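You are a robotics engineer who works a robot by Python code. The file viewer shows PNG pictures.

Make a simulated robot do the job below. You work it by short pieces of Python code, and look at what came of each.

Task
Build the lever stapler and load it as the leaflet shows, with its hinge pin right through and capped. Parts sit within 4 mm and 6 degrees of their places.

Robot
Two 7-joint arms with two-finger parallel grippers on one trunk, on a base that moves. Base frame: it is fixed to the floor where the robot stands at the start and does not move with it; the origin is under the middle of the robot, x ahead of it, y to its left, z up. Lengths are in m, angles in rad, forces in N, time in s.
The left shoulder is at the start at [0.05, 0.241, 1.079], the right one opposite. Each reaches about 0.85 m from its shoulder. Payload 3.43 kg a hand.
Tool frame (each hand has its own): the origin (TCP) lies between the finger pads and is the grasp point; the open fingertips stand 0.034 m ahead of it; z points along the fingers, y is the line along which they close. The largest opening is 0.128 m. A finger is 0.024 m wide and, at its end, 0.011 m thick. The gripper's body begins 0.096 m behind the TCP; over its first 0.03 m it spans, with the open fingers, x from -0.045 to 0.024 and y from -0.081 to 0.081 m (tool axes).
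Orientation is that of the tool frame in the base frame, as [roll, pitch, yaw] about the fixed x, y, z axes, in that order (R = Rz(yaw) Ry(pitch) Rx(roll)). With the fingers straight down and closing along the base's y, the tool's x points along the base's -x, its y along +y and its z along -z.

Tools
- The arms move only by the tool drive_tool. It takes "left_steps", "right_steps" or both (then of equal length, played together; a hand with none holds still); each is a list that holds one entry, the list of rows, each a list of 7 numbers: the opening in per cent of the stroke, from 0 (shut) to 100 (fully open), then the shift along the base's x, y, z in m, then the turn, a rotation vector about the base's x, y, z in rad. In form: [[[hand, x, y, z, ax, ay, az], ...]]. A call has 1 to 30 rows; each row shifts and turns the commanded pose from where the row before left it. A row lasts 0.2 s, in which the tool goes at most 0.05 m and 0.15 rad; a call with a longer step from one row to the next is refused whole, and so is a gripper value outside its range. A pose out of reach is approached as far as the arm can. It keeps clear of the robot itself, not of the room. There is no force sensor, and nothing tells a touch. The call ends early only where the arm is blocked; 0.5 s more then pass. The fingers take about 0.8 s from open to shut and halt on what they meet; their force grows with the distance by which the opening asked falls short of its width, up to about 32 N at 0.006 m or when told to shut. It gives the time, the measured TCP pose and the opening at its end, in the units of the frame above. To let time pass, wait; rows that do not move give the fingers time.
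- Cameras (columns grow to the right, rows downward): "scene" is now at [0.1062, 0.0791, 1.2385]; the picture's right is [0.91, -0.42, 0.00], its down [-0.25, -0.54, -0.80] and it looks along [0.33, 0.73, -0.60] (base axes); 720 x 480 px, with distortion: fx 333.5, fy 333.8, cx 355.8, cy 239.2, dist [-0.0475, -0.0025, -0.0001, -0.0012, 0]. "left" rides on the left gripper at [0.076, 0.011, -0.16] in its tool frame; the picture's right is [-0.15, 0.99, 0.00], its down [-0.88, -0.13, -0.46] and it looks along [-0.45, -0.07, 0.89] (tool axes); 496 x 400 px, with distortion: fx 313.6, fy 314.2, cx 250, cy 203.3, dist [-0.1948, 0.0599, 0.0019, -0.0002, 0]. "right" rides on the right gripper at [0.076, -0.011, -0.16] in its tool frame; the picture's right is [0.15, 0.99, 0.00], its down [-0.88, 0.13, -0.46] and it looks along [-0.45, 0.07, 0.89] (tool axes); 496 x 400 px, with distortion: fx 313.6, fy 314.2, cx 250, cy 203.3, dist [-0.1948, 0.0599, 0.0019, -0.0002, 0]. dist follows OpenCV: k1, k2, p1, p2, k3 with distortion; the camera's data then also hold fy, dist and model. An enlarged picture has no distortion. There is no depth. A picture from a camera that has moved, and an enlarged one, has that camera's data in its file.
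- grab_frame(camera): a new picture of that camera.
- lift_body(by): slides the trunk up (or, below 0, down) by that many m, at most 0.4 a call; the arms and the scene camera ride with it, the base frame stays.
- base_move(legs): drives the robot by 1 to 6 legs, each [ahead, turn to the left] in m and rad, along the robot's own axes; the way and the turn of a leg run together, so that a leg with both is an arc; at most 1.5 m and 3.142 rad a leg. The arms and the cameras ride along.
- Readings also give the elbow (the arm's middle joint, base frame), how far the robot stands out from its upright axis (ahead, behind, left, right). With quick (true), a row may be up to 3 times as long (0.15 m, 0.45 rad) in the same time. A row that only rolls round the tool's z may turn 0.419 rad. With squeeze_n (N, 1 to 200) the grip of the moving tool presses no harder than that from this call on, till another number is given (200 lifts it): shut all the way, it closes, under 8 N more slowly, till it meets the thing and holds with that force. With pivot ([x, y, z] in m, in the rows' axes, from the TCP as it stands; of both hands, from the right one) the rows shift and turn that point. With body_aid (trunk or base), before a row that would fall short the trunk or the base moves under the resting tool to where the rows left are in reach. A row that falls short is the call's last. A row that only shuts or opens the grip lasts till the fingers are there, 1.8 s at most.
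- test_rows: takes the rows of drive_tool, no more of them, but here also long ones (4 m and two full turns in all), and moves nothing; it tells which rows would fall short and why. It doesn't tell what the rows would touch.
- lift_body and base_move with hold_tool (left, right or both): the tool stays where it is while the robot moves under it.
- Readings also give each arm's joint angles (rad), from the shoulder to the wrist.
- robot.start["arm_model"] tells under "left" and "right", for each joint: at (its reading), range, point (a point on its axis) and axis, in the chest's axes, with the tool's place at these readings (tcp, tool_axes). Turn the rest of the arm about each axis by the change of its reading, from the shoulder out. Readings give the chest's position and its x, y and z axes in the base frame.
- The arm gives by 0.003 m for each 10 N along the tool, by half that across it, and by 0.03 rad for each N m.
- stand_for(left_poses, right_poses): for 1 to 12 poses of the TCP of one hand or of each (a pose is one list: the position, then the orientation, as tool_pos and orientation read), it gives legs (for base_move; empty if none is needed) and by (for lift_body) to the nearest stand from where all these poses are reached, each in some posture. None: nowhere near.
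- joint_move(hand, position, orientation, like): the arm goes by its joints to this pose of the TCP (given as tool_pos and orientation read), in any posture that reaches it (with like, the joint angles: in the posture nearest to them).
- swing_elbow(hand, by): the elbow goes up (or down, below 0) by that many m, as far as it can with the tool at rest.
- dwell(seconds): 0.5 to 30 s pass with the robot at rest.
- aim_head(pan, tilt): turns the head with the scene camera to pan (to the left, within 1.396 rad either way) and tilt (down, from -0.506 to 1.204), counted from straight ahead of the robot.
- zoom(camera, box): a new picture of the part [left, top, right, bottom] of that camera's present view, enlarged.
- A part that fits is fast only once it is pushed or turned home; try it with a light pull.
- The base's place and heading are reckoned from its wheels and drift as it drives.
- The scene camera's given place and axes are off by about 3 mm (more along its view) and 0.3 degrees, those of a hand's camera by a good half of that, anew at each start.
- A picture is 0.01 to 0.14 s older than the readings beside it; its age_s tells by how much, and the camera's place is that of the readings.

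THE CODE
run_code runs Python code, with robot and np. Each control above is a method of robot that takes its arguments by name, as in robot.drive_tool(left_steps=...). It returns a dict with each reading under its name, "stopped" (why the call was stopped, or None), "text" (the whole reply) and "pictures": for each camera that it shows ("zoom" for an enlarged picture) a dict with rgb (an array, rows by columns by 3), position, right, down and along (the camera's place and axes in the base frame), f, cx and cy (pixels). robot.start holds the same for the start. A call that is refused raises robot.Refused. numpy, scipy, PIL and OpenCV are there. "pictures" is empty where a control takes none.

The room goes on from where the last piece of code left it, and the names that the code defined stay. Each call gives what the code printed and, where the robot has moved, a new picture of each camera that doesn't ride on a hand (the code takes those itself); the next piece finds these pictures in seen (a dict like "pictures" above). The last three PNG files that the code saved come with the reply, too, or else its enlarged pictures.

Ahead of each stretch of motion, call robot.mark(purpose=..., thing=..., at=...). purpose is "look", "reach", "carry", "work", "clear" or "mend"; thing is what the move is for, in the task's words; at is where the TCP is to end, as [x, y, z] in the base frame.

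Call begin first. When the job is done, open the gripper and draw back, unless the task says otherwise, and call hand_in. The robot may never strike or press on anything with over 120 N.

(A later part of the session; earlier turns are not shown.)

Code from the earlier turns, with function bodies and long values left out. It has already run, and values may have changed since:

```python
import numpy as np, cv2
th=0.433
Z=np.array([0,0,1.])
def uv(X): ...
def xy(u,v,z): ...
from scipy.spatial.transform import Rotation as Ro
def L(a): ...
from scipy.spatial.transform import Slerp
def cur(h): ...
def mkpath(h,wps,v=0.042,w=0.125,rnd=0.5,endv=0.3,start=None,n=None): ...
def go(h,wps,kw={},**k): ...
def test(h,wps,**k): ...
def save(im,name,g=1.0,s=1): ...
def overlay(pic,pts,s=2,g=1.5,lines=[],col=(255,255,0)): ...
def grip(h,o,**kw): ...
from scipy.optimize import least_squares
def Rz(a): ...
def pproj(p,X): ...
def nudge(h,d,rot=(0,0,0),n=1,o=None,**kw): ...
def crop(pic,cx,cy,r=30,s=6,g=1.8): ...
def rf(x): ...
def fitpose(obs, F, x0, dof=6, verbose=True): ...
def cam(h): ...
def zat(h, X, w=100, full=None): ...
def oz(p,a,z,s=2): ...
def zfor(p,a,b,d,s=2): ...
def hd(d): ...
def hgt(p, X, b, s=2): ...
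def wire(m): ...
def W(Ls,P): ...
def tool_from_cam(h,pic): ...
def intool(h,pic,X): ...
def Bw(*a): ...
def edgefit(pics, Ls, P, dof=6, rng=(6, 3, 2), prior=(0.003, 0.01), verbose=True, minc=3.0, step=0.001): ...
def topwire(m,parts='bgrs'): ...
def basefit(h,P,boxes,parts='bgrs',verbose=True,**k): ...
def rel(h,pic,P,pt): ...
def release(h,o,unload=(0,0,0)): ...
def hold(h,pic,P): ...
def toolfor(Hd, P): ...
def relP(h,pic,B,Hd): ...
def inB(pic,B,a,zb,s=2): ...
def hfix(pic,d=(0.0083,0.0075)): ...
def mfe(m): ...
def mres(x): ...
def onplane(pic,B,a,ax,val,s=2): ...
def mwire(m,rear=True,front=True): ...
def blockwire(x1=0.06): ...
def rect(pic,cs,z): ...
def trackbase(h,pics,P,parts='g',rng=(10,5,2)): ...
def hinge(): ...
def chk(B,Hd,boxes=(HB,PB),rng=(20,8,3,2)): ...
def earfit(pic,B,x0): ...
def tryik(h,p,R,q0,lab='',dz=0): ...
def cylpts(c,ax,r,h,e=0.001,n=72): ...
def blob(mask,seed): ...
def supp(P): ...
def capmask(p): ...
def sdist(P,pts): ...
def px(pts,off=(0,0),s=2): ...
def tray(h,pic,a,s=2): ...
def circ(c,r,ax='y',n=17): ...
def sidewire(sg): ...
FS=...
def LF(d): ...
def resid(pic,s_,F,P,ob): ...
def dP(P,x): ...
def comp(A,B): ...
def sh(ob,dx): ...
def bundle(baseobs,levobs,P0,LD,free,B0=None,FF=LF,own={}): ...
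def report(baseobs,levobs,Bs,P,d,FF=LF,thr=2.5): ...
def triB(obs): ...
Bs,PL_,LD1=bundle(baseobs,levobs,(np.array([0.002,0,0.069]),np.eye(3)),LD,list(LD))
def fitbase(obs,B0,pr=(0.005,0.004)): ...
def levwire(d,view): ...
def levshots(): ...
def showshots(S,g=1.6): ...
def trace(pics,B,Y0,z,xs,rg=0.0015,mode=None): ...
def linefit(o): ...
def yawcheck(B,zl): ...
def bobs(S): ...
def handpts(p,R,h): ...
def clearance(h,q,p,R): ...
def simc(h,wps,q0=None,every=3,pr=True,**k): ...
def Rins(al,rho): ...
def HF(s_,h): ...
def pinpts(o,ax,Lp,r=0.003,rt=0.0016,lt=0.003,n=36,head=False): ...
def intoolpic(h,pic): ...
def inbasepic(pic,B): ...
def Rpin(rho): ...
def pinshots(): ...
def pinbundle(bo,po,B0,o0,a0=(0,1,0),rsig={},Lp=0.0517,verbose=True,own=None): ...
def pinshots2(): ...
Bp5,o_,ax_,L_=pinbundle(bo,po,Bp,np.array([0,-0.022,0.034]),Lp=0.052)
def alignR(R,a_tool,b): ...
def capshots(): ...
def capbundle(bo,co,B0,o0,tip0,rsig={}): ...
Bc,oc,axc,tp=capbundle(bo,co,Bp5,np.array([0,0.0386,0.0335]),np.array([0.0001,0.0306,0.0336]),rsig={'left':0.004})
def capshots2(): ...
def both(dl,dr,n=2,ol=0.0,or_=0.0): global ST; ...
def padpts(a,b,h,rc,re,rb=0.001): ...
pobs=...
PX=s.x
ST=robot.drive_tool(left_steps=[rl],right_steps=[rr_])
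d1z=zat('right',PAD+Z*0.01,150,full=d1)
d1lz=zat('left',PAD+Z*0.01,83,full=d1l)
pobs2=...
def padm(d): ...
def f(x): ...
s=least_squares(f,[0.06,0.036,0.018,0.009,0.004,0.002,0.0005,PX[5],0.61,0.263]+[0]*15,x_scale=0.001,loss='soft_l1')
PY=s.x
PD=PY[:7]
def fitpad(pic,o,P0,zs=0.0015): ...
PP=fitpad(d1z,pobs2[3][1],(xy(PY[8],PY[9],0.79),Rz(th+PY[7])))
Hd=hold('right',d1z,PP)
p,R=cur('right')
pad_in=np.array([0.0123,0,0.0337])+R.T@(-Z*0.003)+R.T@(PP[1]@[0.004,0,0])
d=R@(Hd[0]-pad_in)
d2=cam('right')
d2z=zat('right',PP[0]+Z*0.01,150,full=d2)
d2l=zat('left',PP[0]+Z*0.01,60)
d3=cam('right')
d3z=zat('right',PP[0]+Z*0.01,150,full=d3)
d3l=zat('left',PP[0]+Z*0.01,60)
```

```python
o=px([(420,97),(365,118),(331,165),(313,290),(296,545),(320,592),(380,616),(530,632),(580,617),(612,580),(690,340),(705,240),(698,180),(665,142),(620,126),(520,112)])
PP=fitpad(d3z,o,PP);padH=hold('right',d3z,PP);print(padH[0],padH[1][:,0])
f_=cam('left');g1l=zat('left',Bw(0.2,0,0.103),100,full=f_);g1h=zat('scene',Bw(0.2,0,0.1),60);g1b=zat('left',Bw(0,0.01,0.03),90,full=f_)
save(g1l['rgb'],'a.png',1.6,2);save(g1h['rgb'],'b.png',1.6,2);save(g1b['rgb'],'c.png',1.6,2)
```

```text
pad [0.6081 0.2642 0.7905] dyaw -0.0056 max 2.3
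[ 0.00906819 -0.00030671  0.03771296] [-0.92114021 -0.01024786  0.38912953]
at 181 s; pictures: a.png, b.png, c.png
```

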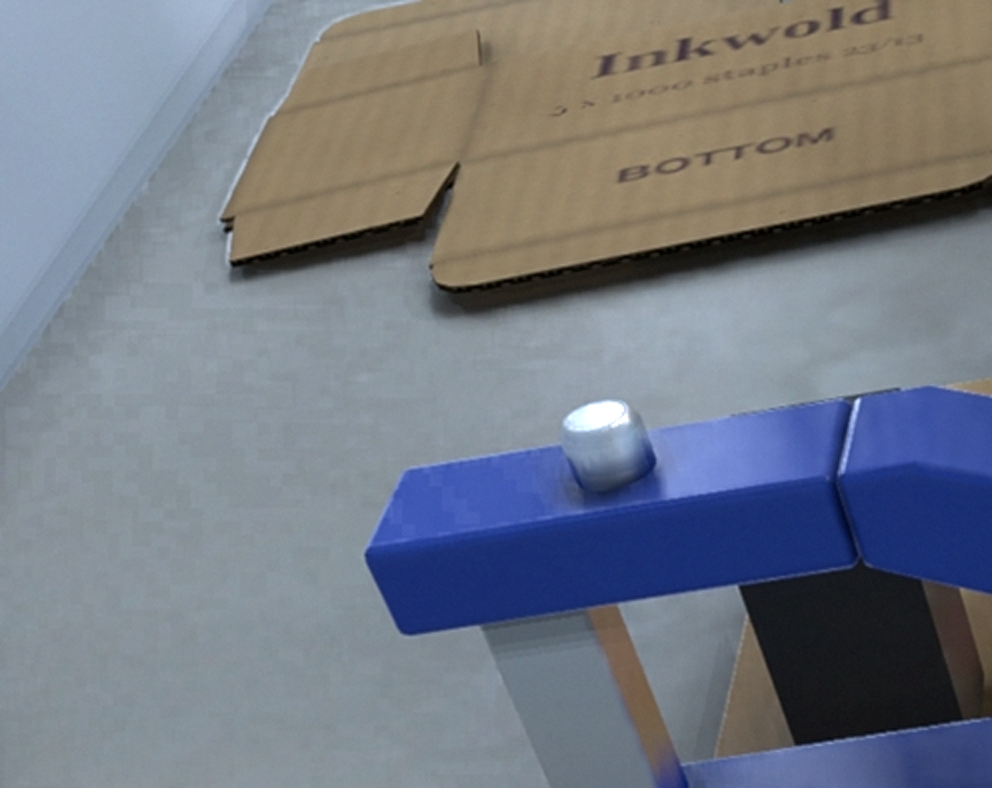

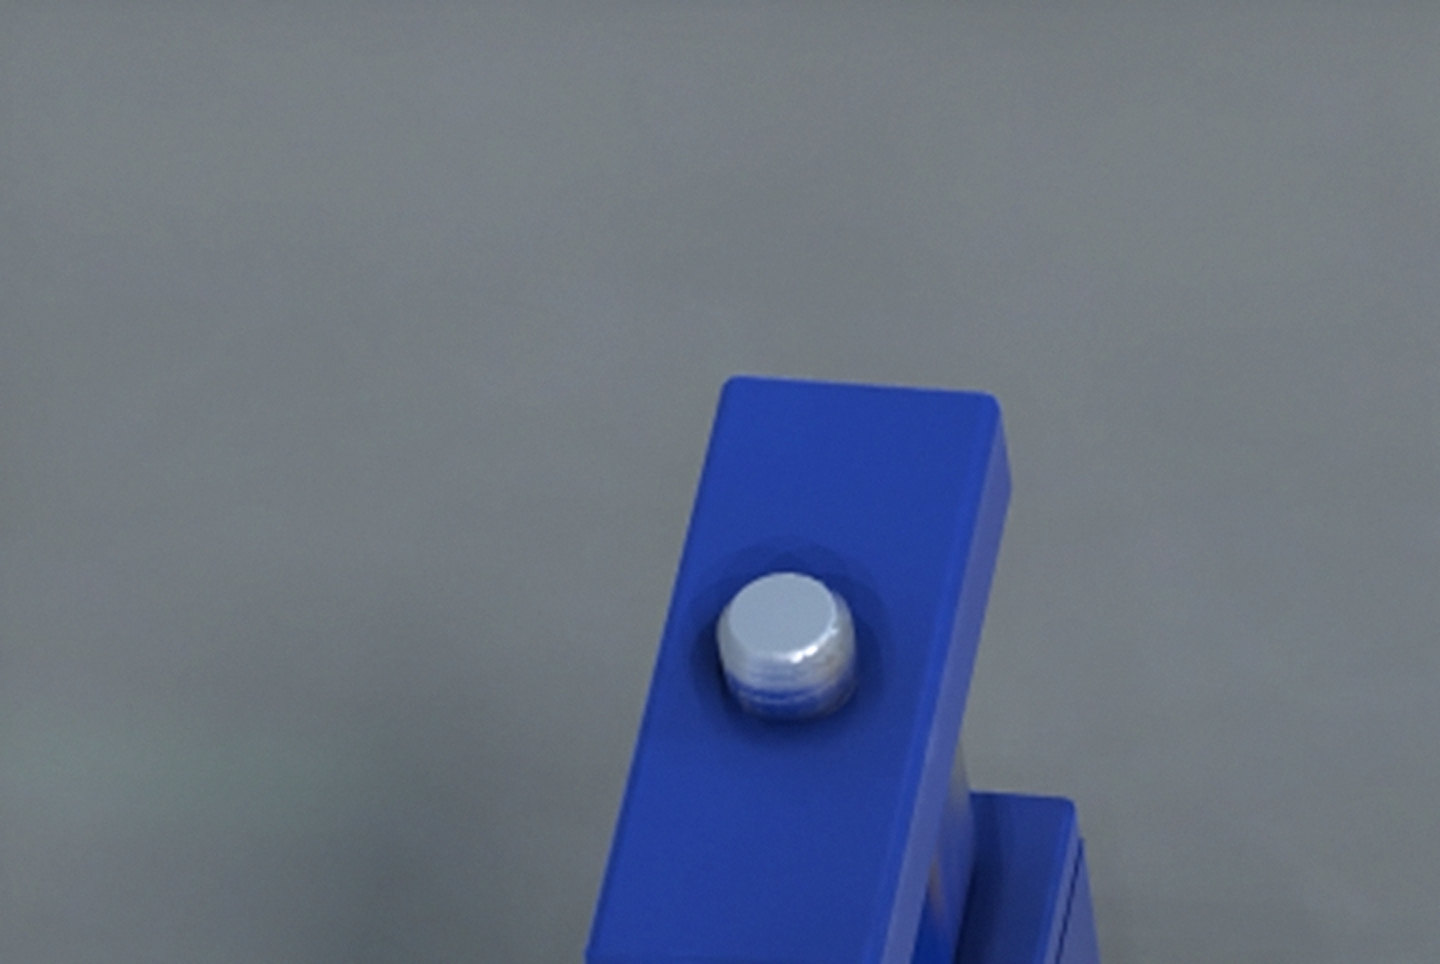

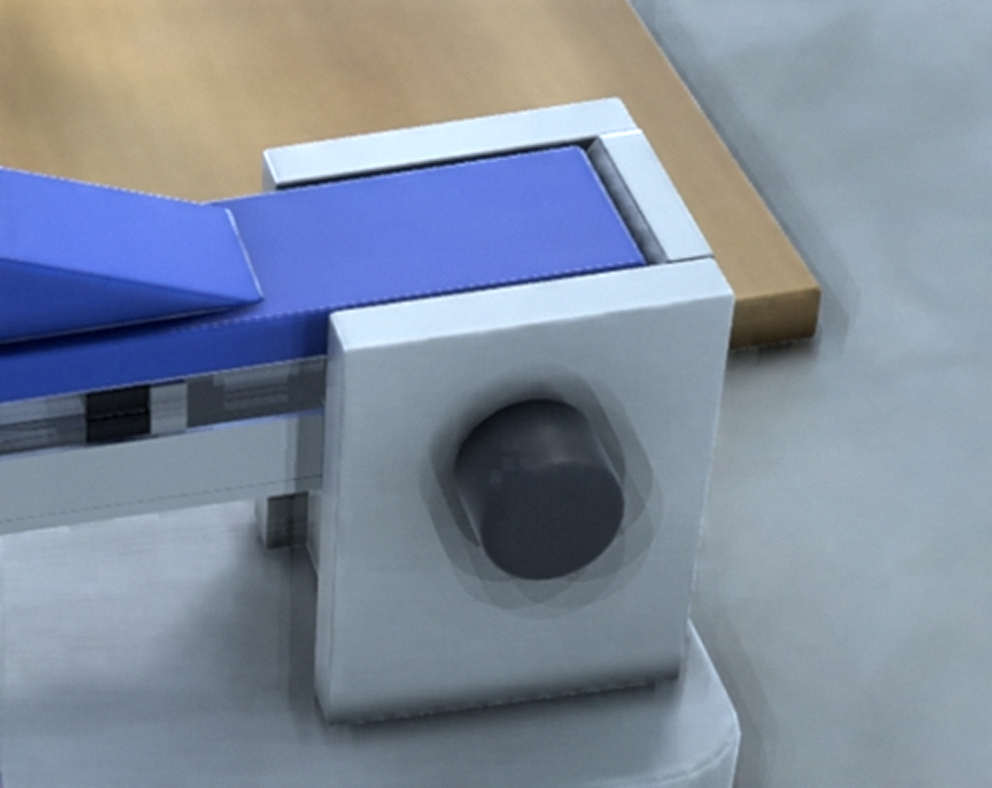

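```python
g1a=zat('left',Bw(0.21,0.01,0.02),90,full=f_)
BLn=fitbase([(g1b,2,dict(TFL=(345,351),TRL=(735,296),TFR=(263,150),IFL=(329,313),TRR=(621,97),IRR=(640,128),IRL=(713,256),BFL=(328,723),BRL=(680,678)))],Bp5['left'],pr=(0.003,0.002))
for n,a,b in (('FL',(365,552),(727,375)),('FR',(406,470),(998,395)),('RL',(838,474),(586,955)),('peg',(598,416),(783,614))):
    print(n,triB([(g1l,BLn,a,2),(g1h,Bc['head'],b,2)]))
print('left on Y=0',onplane(g1l,BLn,(598,416),1,0.0008),[onplane(g1l,BLn,a,1,0.0118) for a in [(365,552),(402,636),(838,474),(859,567)]],[onplane(g1l,BLn,a,1,-0.0102) for a in [(406,470),(853,399)]])
PEG=xy(0.5362,0.4722,0.8005)+Rz(th-0.008)@[0.2045,0.0008,0.0968];print(uv(PEG))
Ppl=(PEG,Rz(th-0.005));pq,Rq=toolfor(padH,Ppl);print(uv(pq))
p0,R0=cur('right')
wr=[(p0+Z*0.06,R0),(xy(0.675,0.385,0.965),Slerp([0,1],Ro.from_matrix([R0,Rq]))(0.62).as_matrix()),(pq+Z*0.028,Rq),(pq+Z*0.016,Rq,0,0.02)]
simc('right',wr,every=2);test('right',wr+[(pq,Rq)])
rows,Pk,Rk=mkpath('right',wr);print([tuple(np.round(uv(p+R.apply(padH[0])),3).tolist()) for p,R in list(zip(Pk,Rk))])
```

```text
base [0.5348 0.4734 0.7977] [ 0.0024  0.0033 -0.0101] max 1.1
FL (array([222.71,  11.18,  97.1 ]), [0.34, 0.34])
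FR (array([222.85, -10.08,  96.85]), [0.36, 0.36])
RL (array([164.95,  10.9 ,  97.68]), [0.76, 0.76])
peg (array([193.31,   0.56, 104.38]), [0.47, 0.47])
left on Y=0 [192.86   0.8  104.19] [array([222.17,  11.8 ,  97.18]), array([222.41,  11.8 ,  85.93]), array([164.11,  11.8 ,  97.63]), array([165.12,  11.8 ,  85.75])] [array([222.63, -10.2 ,  96.57]), array([165.15, -10.2 ,  96.55])]
[0.7407 0.4714 0.8973]
[0.7344 0.4716 0.9356]
2 tcp [0.61 0.28 0.89] elb [0.58 0.09 1.21] wr [0.6  0.37 1.1 ] [ 1.56  0.11 -1.93  1.68 -1.69  1.61 -0.15] [0.078 0.11  0.963] e0.000
4 tcp [0.63 0.31 0.91] elb [0.58 0.11 1.23] wr [0.59 0.39 1.13] [ 1.61  0.05 -1.9   1.66 -1.71  1.61 -0.37] [0.105 0.111 0.989] e0.000
6 tcp [0.65 0.34 0.93] elb [0.58 0.12 1.24] wr [0.59 0.41 1.15] [ 1.65 -0.01 -1.88  1.62 -1.73  1.59 -0.6 ] [0.127 0.117 1.011] e0.000
8 tcp [0.67 0.37 0.95] elb [0.57 0.14 1.25] wr [0.59 0.43 1.17] [ 1.69 -0.05 -1.85  1.57 -1.76  1.55 -0.85] [0.145 0.133 1.032] e0.000
10 tcp [0.69 0.4  0.96] elb [0.57 0.15 1.26] wr [0.6  0.44 1.18] [ 1.7  -0.1  -1.83  1.48 -1.78  1.47 -1.13] [0.15  0.168 1.042] e0.000
12 tcp [0.72 0.44 0.96] elb [0.57 0.17 1.25] wr [0.62 0.46 1.18] [ 1.68 -0.16 -1.83  1.33 -1.8   1.37 -1.44] [0.143 0.207 1.042] e0.000
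14 tcp [0.73 0.47 0.96] elb [0.57 0.19 1.24] wr [0.64 0.47 1.17] [ 1.65 -0.21 -1.83  1.21 -1.81  1.28 -1.66] [0.134 0.225 1.034] e0.000
15 tcp [0.73 0.47 0.95] elb [0.57 0.19 1.24] wr [0.64 0.47 1.17] [ 1.64 -0.22 -1.83  1.2  -1.82  1.28 -1.66] [0.132 0.226 1.029] e0.000
 rows 15 min clear [0.055 0.106 0.93 ] emax 0.0000 q [ 1.64 -0.22 -1.83  1.2  -1.82  1.28 -1.66] elb [0.57 0.19 1.24]
16 every row is in reach
[(0.61, 0.265, 0.79), (0.61, 0.266, 0.814), (0.612, 0.27, 0.847), (0.621, 0.284, 0.862), (0.631, 0.3, 0.873), (0.641, 0.316, 0.884), (0.651, 0.332, 0.894), (0.661, 0.348, 0.905), (0.67, 0.365, 0.916), (0.681, 0.382, 0.924), (0.694, 0.402, 0.926), (0.708, 0.422, 0.926), (0.722, 0.443, 0.926), (0.734, 0.462, 0.924), (0.74, 0.47, 0.918), (0.741, 0.471, 0.913)]
at 181 s; pictures: scene, 749_zoom.png
```

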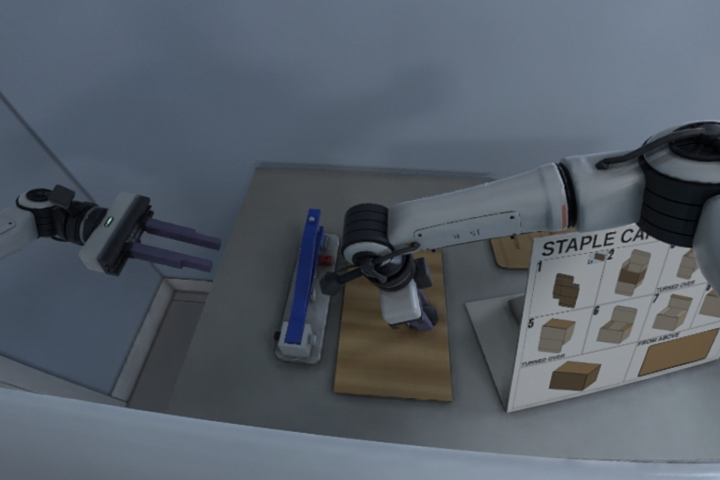

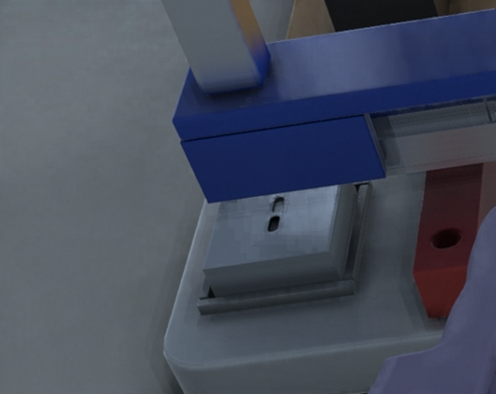

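```python
PEG=xy(0.5362,0.4722,0.8005)+Rz(th-0.008)@[0.1932,0.0006,0.0971]
Ppl=(PEG,Rz(th-0.006));pq,Rq=toolfor(padH,Ppl)
wr=[(p0+Z*0.06,R0),(xy(0.67,0.385,0.965),Slerp([0,1],Ro.from_matrix([R0,Rq]))(0.62).as_matrix()),(pq+Z*0.026,Rq),(pq+Z*0.0135,Rq,0,0.02)]
robot.mark(purpose='carry',thing='pad',at=L(pq))
go('right',wr)
def padshots():
    return zat('left',Bw(0.195,0,0.103),100),zat('right',PEG+Z*0.002,200),zat('scene',PEG+Z*0.002,70)
G2=padshots();save(G2[0]['rgb'],'a.png',1.6,2);save(G2[1]['rgb'],'b.png',1.7,2);save(G2[2]['rgb'],'c.png',1.6,2)
```

```text
right rows 15 err mm [-2.4  0.6  0.7] rot [ 0.007 -0.002 -0.002] at [0.7207 0.4721 0.9501] open 0.0339 q [1.644, -0.202, -1.838, 1.262, -1.829, 1.279, -1.604] elb [0.5689 0.1839 1.2363]
at 185 s; pictures: scene, a.png, b.png, c.png
```

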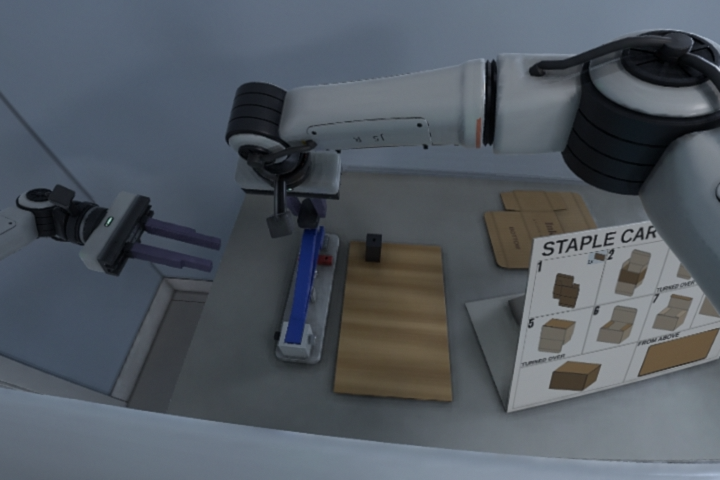

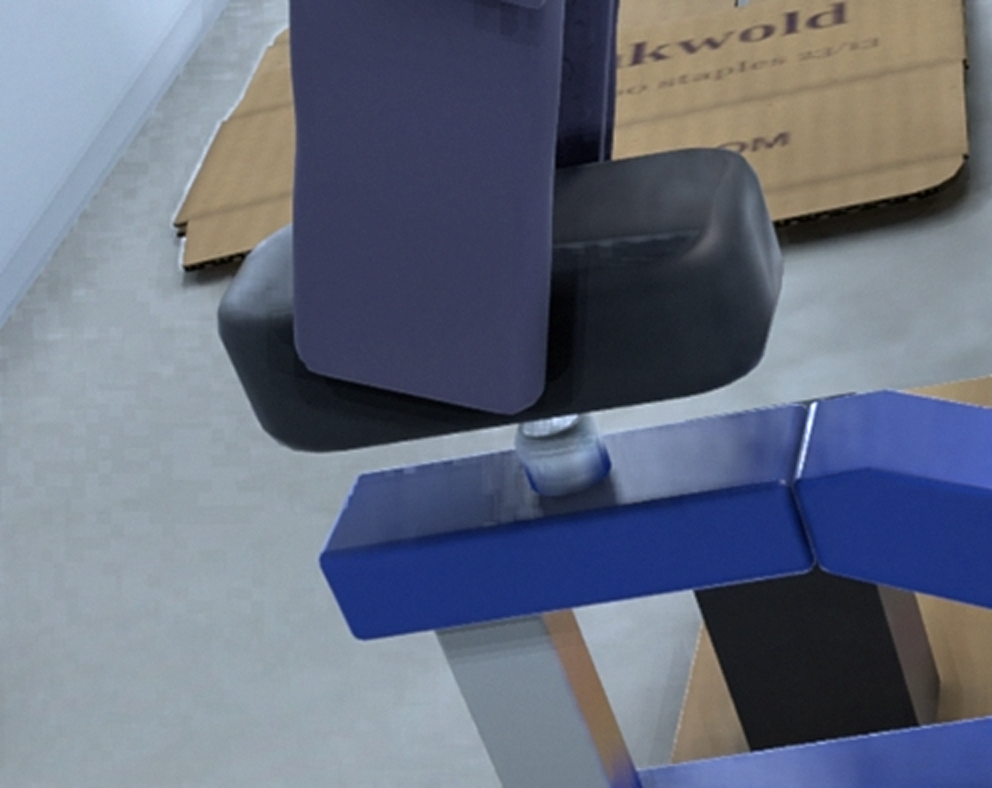

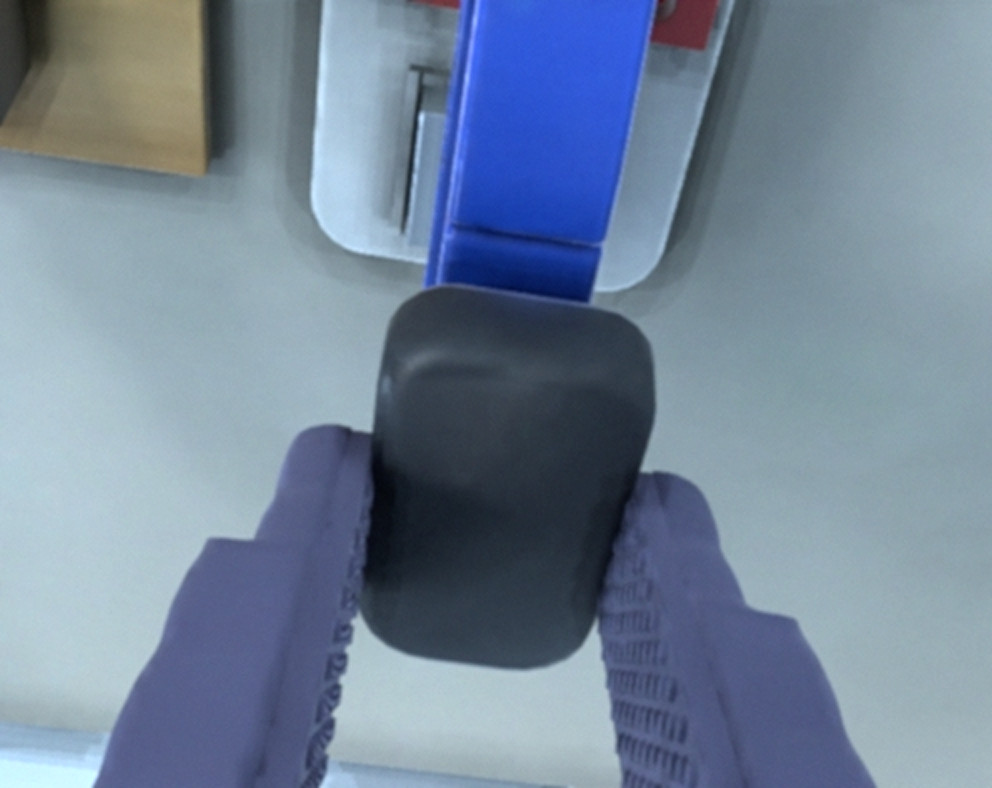

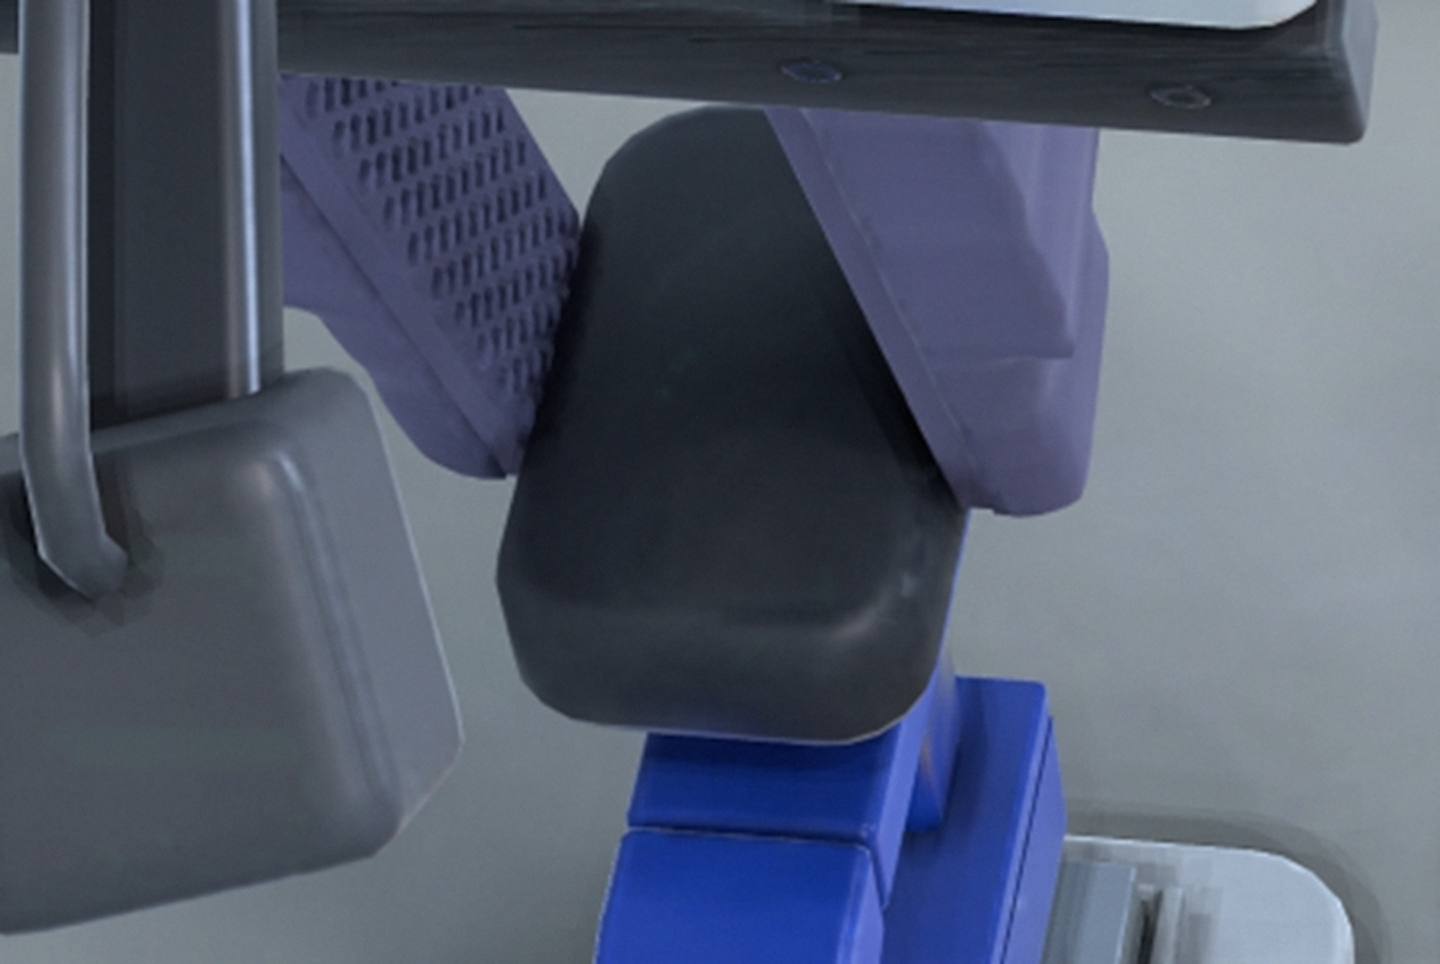

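```python
FS.update(kFL=(0.2227,0.0113,0.0971),kFR=(0.2228,-0.0102,0.0969),kFLb=(0.2224,0.0116,0.0859),kRL=(0.165,0.0113,0.0972),kRR=(0.165,-0.0102,0.0971),kRLb=(0.1651,0.0116,0.0858),
          gL=(0.1645,0.0108,0.0968),gR=(0.1645,-0.0097,0.0968),lTFR=(0.2228,-0.0122,0.0492))
def padbundle(bo,po,B0,P0,rs={},free_dims=False):
    cams=list(bo);nb=6*len(cams)
    def un(x): return {c:dP(B0[c],x[6*i:6*i+6]) for i,c in enumerate(cams)},dP(P0,x[nb:nb+6]),PD+np.r_[x[nb+6:nb+12],0]
    def f(x):
        Bs,P,d=un(x);out=[];pm=padm(d)@P[1].T+P[0]
        for i,c in enumerate(cams):
            B=Bs[c]
            for p,s_,ob in bo[c]: out+=resid(p,s_,FS,B,ob)
            for p,pts in po.get(c,[]): out+=list(sdist(pproj(p,pm@B[1].T+B[0]),pts))
            out+=list(x[6*i:6*i+3]/0.003)+list(x[6*i+3:6*i+6]/rs.get(c,0.002))
        return np.r_[out,x[nb:nb+3]/0.01,x[nb+3:nb+6]/0.02,x[nb+6:]/([0.0003,0.0003,0.0006,0.001,0.001,0.001] if free_dims else 1e-5)]
    s=least_squares(f,np.zeros(nb+12),loss='soft_l1',f_scale=1.5,x_scale=0.001);Bs,P,d=un(s.x);sd=np.sqrt(np.diag(np.linalg.inv(s.jac.T@s.jac)))*1.2
    for c in cams: print(c,'base',uv(Bs[c][0]),np.round(Ro.from_matrix(Rz(-th)@Bs[c][1]).as_rotvec(),4))
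    print('pad',np.round(P[0]*1000,2),'rot',np.round(Ro.from_matrix(P[1]).as_rotvec(),4),'dims',np.round(d*1000,1),'sd',np.round(sd[nb:nb+6]*1000,2),'rms',round(np.sqrt(np.mean(s.fun**2)),2),'max',round(np.abs(s.fun).max(),1))
    return Bs,P,d
G=G2
bo={'left':[(G[0],2,dict(kFL=(318,558),kFR=(359,475),kFLb=(357,641),kRL=(793,483),kRR=(810,403),kRLb=(815,568)))],
    'right':[(G[1],2,dict(gR=(452,226),gL=(606,243),R0R=(411,67),plR=[(322,0),(312,190)],plL=[(741,0),(665,250)]))],
    'head':[(G[2],2,dict(gL=(628,828),gR=(872,845),lTFR=(1046,682),R1R=(1182,888)))]}
po={'left':[(G[0],px([(219,318),(228,290),(252,250),(290,226),(600,162),(700,148),(738,153),(765,195),(783,260),(778,300),(760,365),(735,383),(600,411),(450,435),(320,452),(285,444),(262,424)]))],
    'right':[(G[1],px([(445,285),(405,302),(383,350),(374,420),(362,615),(380,642),(410,657),(525,670),(570,657),(595,625),(645,460),(656,400),(650,345),(625,317),(590,306)]))],
    'head':[(G[2],px([(497,578),(520,678),(545,706),(585,722),(700,735),(840,745),(890,728),(925,690),(968,515),(520,475),(605,165),(650,125),(715,105)]))]}
B0={'left':BLn,'right':(xy(0.5362,0.4722,0.8005),Rz(th-0.008)),'head':Bc['head']}
Bg,Pg,PD2=padbundle(bo,po,B0,(np.array([0.1932,0.0006,0.111]),np.eye(3)),rs={'right':0.005},free_dims=True)
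report({c:bo[c] for c in bo},{},Bg,Pg,LD1)
save(overlay(G[0],[],2,1.6,[r@comp(Bg['left'],Pg)[1].T+comp(Bg['left'],Pg)[0] for r in padpts(*PD2[:5],rb=PD2[5])[[0,3,9]]]),'a.png')
```

```text
left base [0.5346 0.4735 0.7975] [ 0.0025  0.0026 -0.0097]
right base [0.5338 0.472  0.8028] [-0.0007  0.0112 -0.0089]
head base [0.5343 0.4656 0.7928] [-0.0095  0.011  -0.0122]
pad [192.36   1.59 111.89] rot [ 0.0052 -0.0085 -0.0009] dims [59.4 35.8 15.8  9.4  3.8  2.   0. ] sd [ 0.21  0.23  0.45 11.41  5.2   5.06] rms 1.39 max 7.2
right base {'plL': [-4.3, -0.3]}
head base {'gR': [-3.7, 1.3], 'lTFR': [1.7, -7.2]}
at 185 s; pictures: a.png
```

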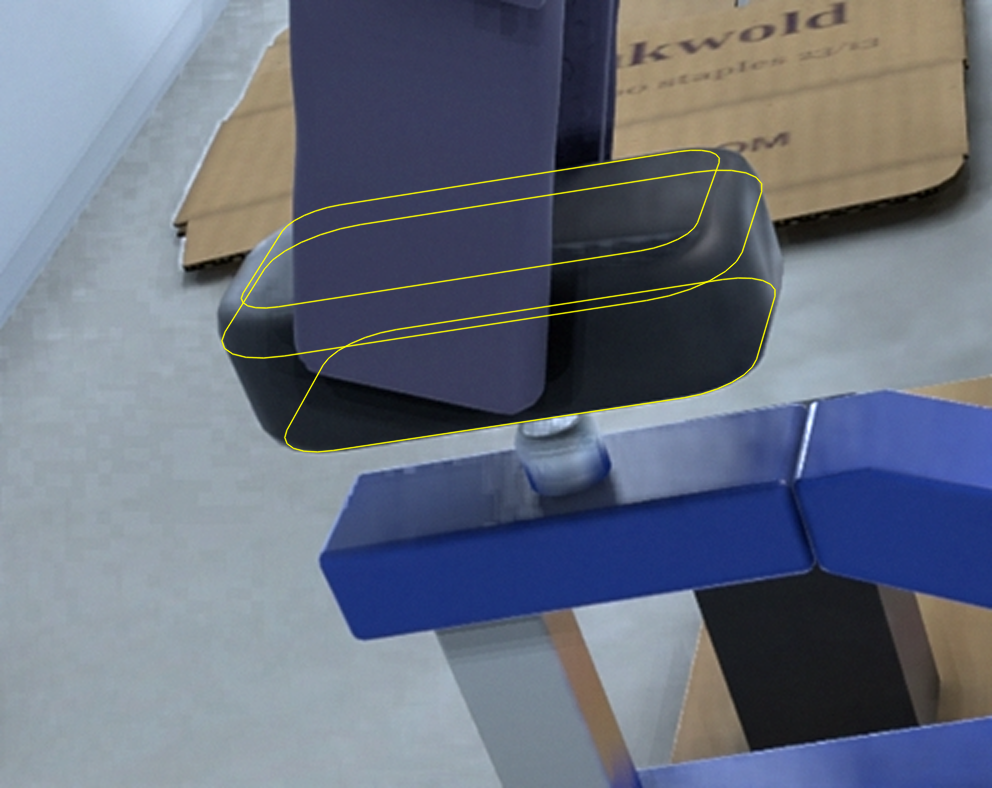

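```python
print(onplane(G[0],Bg['left'],(552,420),1,0.00055),onplane(G[0],Bg['left'],(567,476),1,0.00055))
nudge('right',(0.0008,-0.001,-0.0065),n=2)
G3=padshots();save(G3[0]['rgb'],'a.png',1.6,2);save(G3[1]['rgb'],'b.png',1.7,2);save(G3[2]['rgb'],'c.png',1.6,2)
```

```text
[193.15   0.55 104.31] [193.89   0.55  97.28]
right moved mm [ 0.1 -0.6 -7.3] rot [-0.0074  0.002   0.0089] at [0.7208 0.4715 0.9428] open 0.0339
at 186 s; pictures: scene, a.png, b.png, c.png
```

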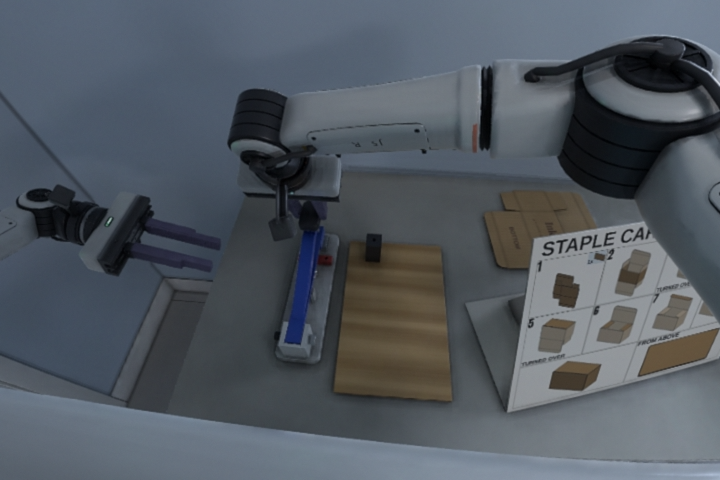

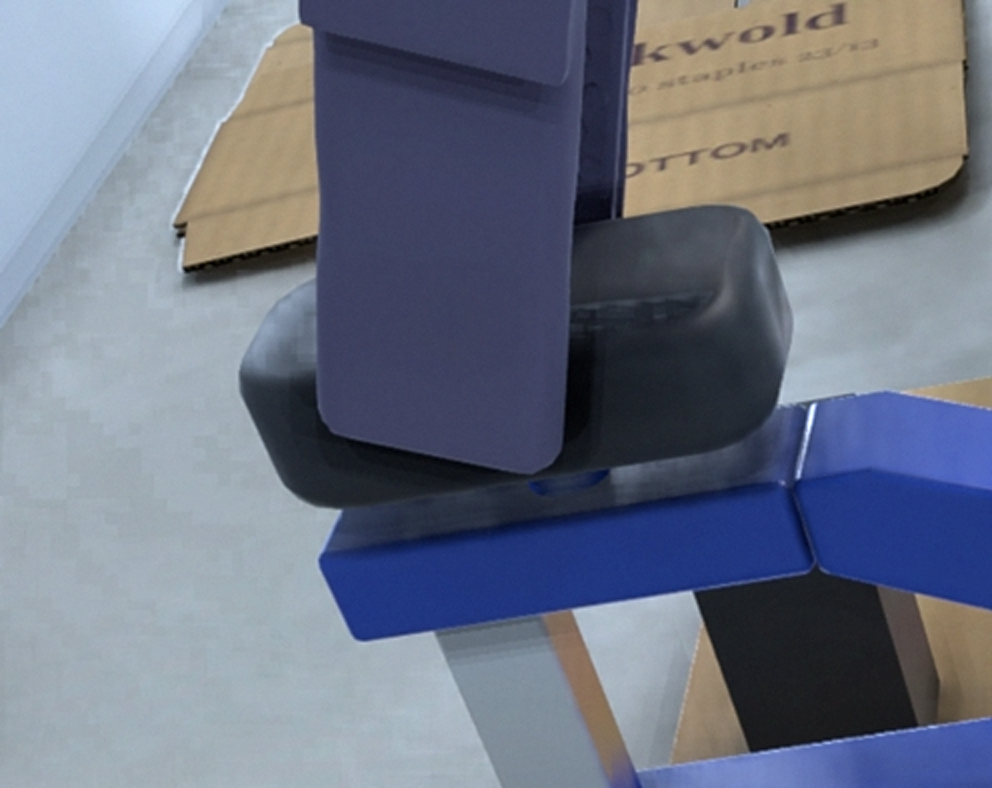

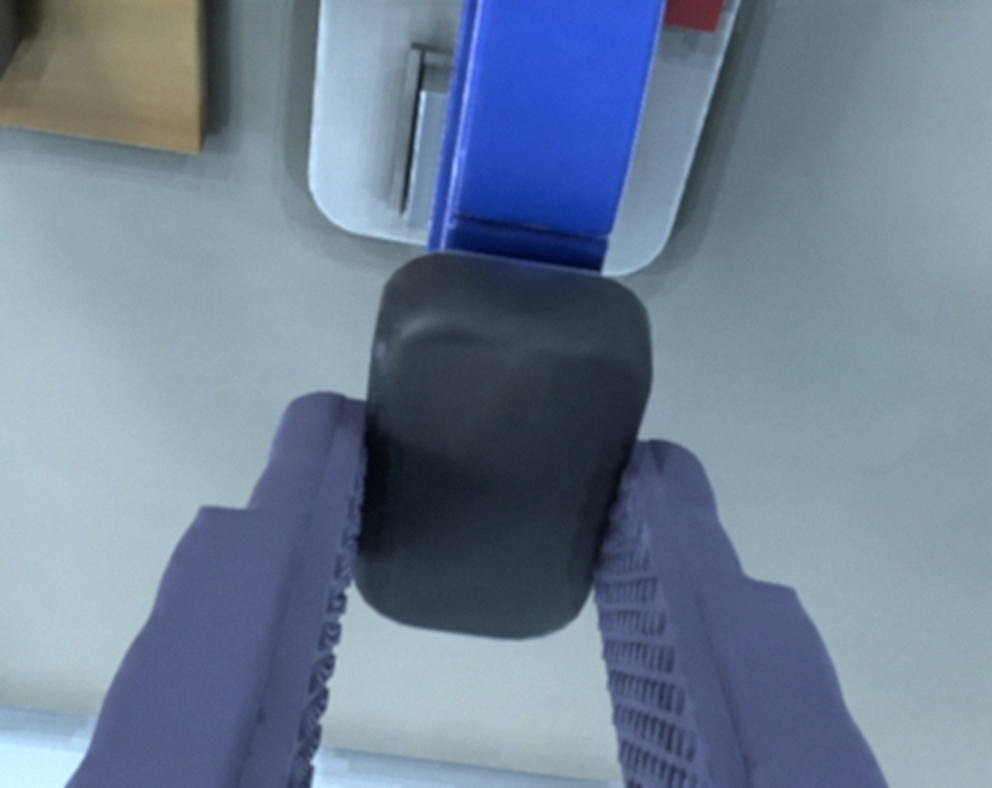

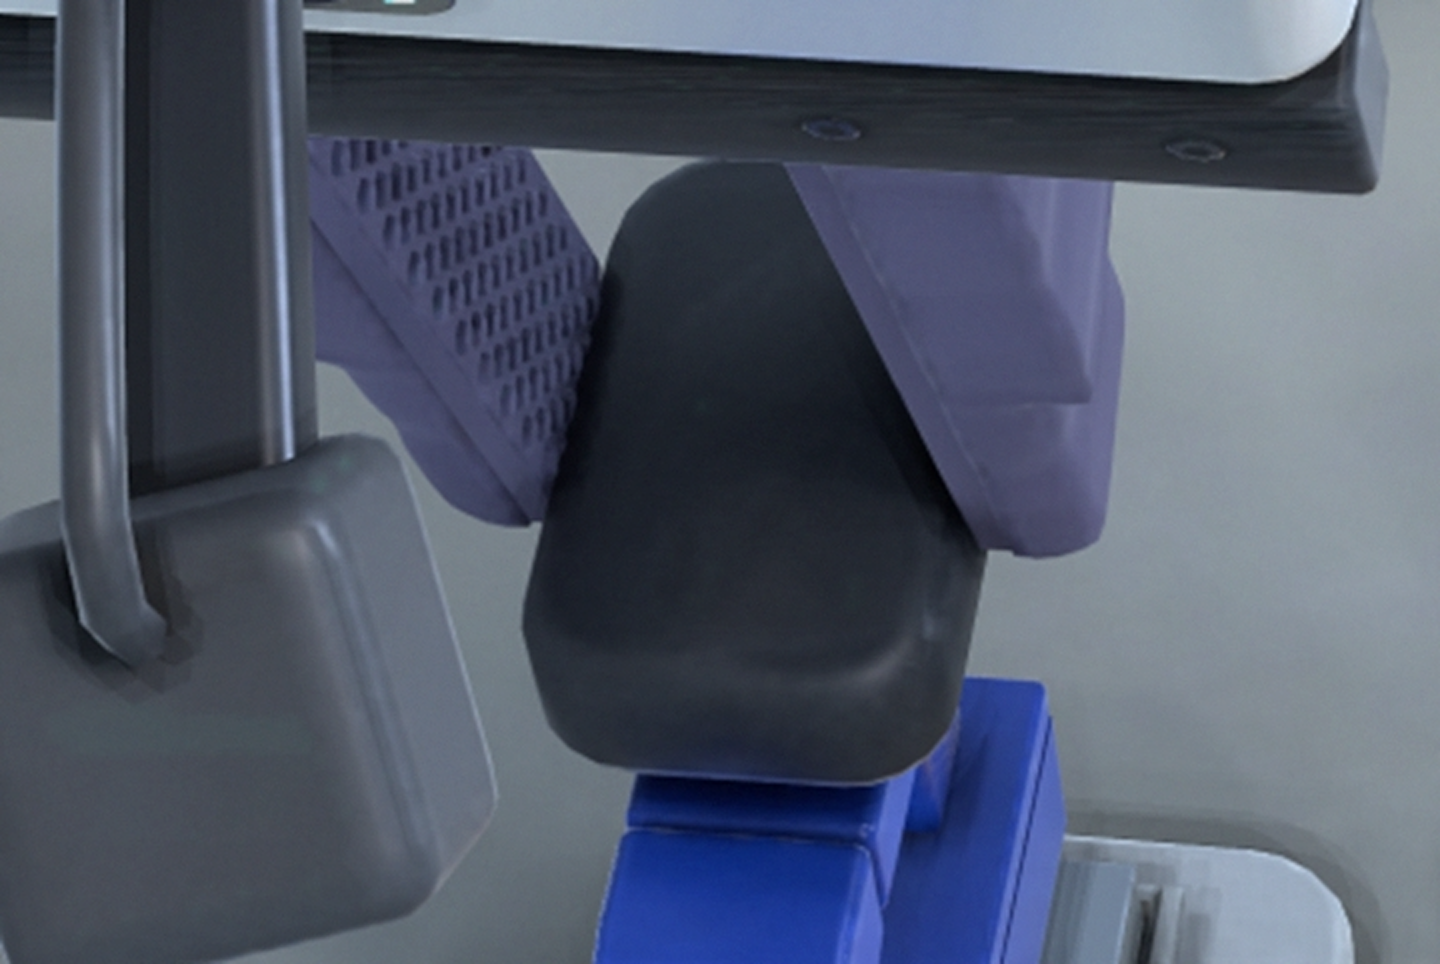

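```python
PD=PD2;G=G3
bo={'left':[(G[0],2,dict(kFL=(318,559),kFLb=(357,642),kRL=(793,484),kRR=(810,404),kRLb=(815,569)))],
    'right':[(G[1],2,dict(gR=(452,216),gL=(612,235),R0R=(411,45),plR=[(321,0),(309,170)],plL=[(743,0),(668,235)]))],
    'head':[(G[2],2,dict(gL=(628,828),gR=(872,845),lTFR=(1046,682),R1R=(1182,888)))]}
po={'left':[(G[0],px([(239,375),(248,346),(273,306),(312,281),(630,217),(715,205),(750,210),(776,250),(793,318),(788,355),(772,418),(745,439),(610,468),(470,490),(338,508),(303,500),(281,480)]))],
    'right':[(G[1],px([(440,252),(400,269),(379,318),(369,388),(356,582),(375,610),(405,625),(520,639),(565,626),(591,593),(641,428),(652,368),(646,313),(621,285),(586,273)]))],
    'head':[(G[2],px([(522,623),(546,722),(571,749),(610,765),(720,776),(862,785),(912,768),(946,730),(986,555),(543,521),(625,213),(670,175),(730,159)]))]}
Bg3,Pg3,_=padbundle(bo,po,Bg,(Pg[0]-[0,0,0.007],Pg[1]),rs={'right':0.005,'left':0.001,'head':0.001})
```

```text
left base [0.5345 0.474  0.7976] [ 0.0026  0.0023 -0.0097]
right base [0.5345 0.472  0.8014] [-0.0032  0.0168 -0.0097]
head base [0.5356 0.4661 0.7909] [-0.0097  0.0117 -0.0123]
pad [193.29   0.9  105.08] rot [ 0.001  -0.0076  0.0064] dims [59.4 35.8 15.8  9.4  3.8  2.   0. ] sd [0.18 0.21 0.21 8.6  5.08 5.17] rms 1.27 max 6.6
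at 186 s; pictures: none, as the robot has not moved
```

```python
nudge('right',(0.0001,-0.0003,-0.008),n=3)
G4=padshots();save(G4[0]['rgb'],'a.png',1.6,2);save(G4[2]['rgb'],'c.png',1.6,2)
g4w=zat('left',Bw(0.17,0,0.06),190);save(g4w['rgb'],'b.png',1.6,2)
```

```text
right moved mm [ 1.7 -0.4 -6.1] rot [ 0.0009  0.003  -0.0026] at [0.7224 0.471  0.9367] open 0.0339
at 187 s; pictures: scene, a.png, c.png, b.png
```

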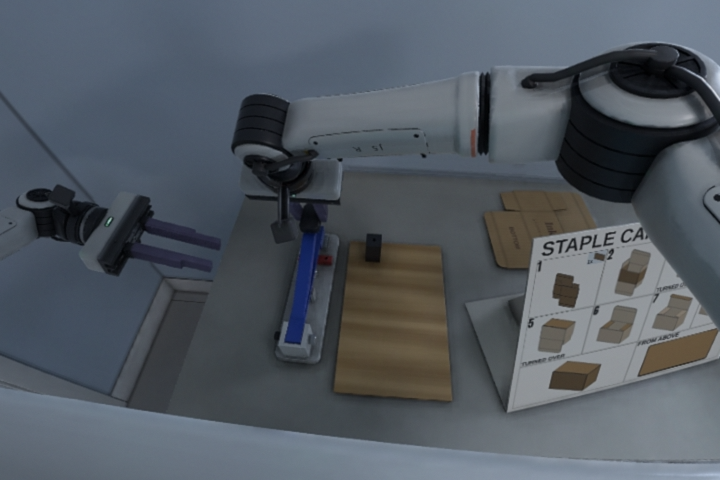

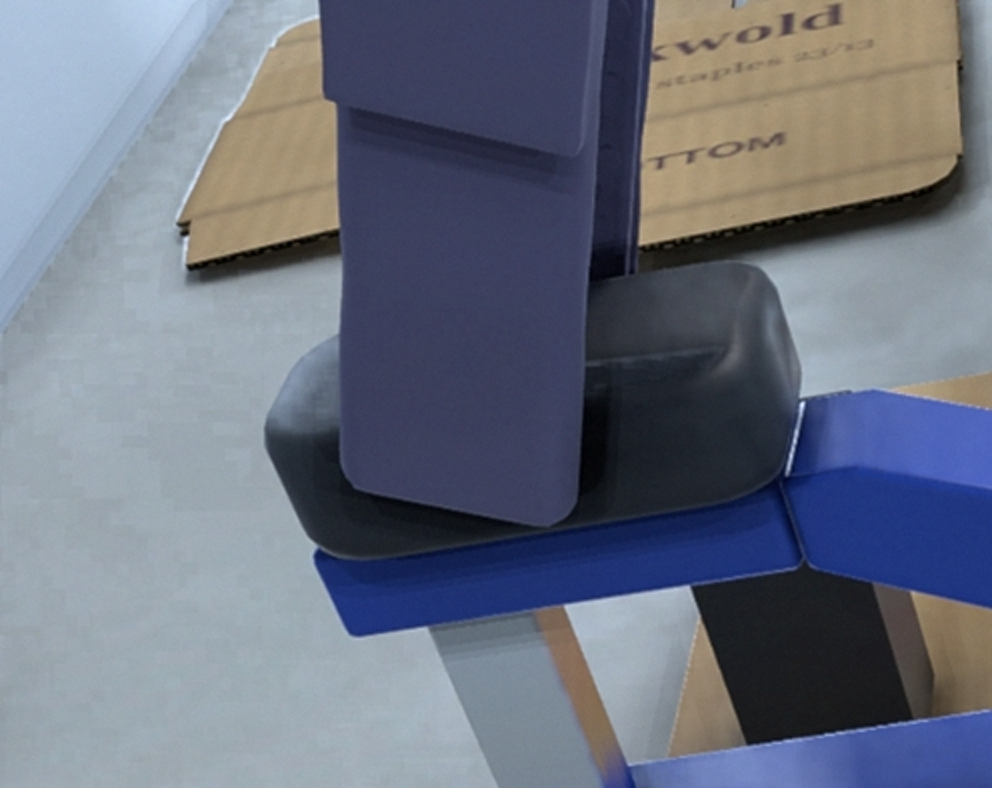

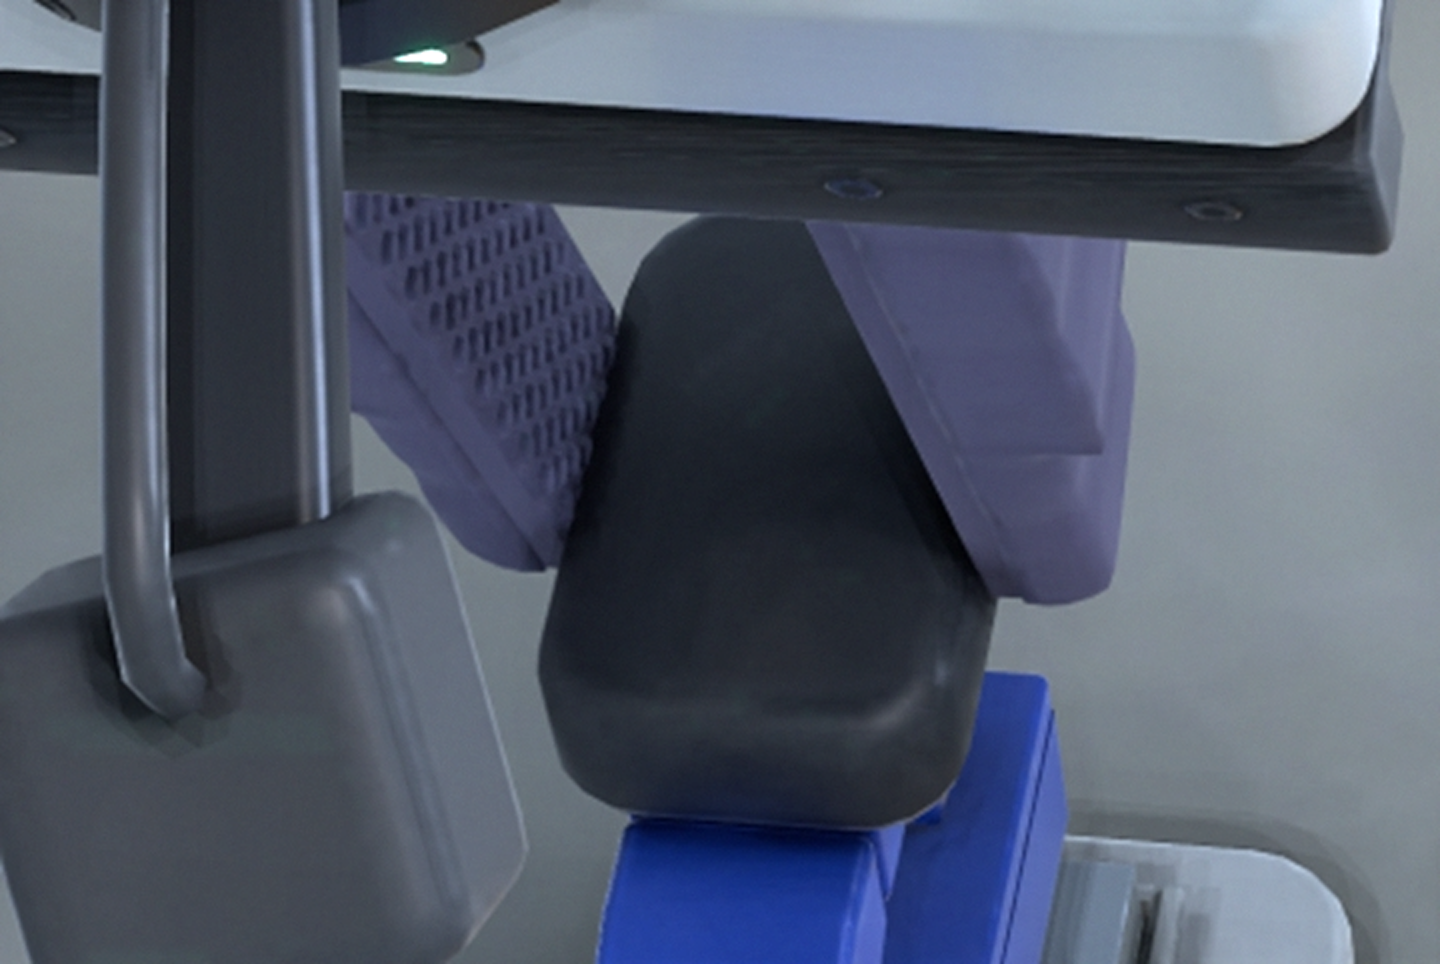

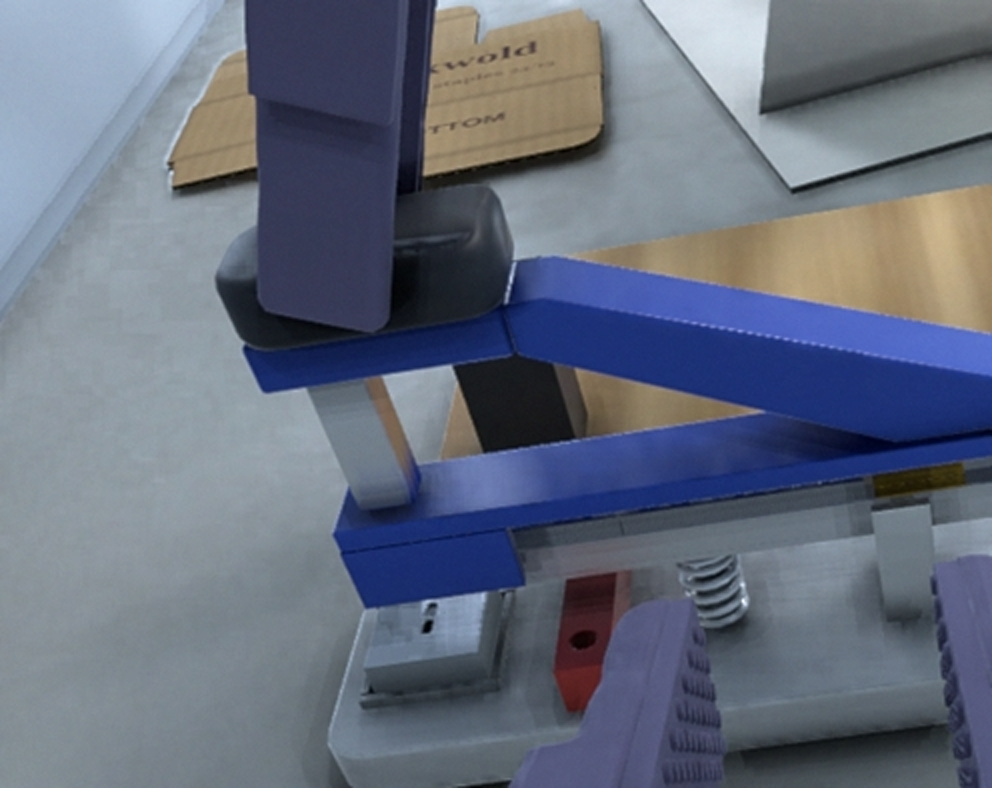

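```python
G=G4
bo={'left':[(G[0],2,dict(kFL=(313,555),kFLb=(351,637),kRL=(780,480),kRLb=(803,564)))],
    'head':[(G[2],2,dict(gL=(631,823),gR=(875,839),lTFR=(1048,677),R1R=(1182,887)))]}
po={'left':[(G[0],px([(264,432),(273,400),(298,360),(335,335),(640,273),(725,260),(760,266),(785,305),(802,375),(797,410),(781,472),(752,492),(620,520),(480,541),(362,559),(327,551),(305,531)]))],
    'head':[(G[2],px([(538,668),(561,767),(586,793),(625,810),(735,820),(877,829),(927,812),(961,774),(997,600),(557,567),(640,265),(680,228),(715,215)]))]}
Bg4,Pg4,_=padbundle(bo,po,Bg3,(Pg3[0]-[0,0,0.007],Pg3[1]),rs={'left':0.001,'head':0.001})
```

```text
left base [0.5354 0.4737 0.7976] [ 0.0026  0.0022 -0.0097]
head base [0.5365 0.4661 0.7906] [-0.0095  0.0132 -0.0122]
pad [193.01   0.72  98.21] rot [-0.0056 -0.0054  0.0022] dims [59.4 35.8 15.8  9.4  3.8  2.   0. ] sd [ 0.21  0.25  0.22 10.01  5.28  6.36] rms 1.3 max 5.8
at 187 s; pictures: none, as the robot has not moved
```

```python
robot.mark(purpose='work',thing='pad',at=L(cur('right')[0]-Z*0.0015))
nudge('right',(0.0001,0,-0.0023),n=2)
G5=padshots();save(G5[0]['rgb'],'a.png',1.6,2);save(G5[2]['rgb'],'c.png',1.6,2)
g5w=zat('left',Bw(0.17,0,0.06),190);save(g5w['rgb'],'b.png',1.6,2)
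```

```text
right moved mm [ 0.   0.  -0.1] rot [0. 0. 0.] at [0.7224 0.471  0.9366] open 0.0339
at 187 s; pictures: scene, a.png, c.png, b.png
```

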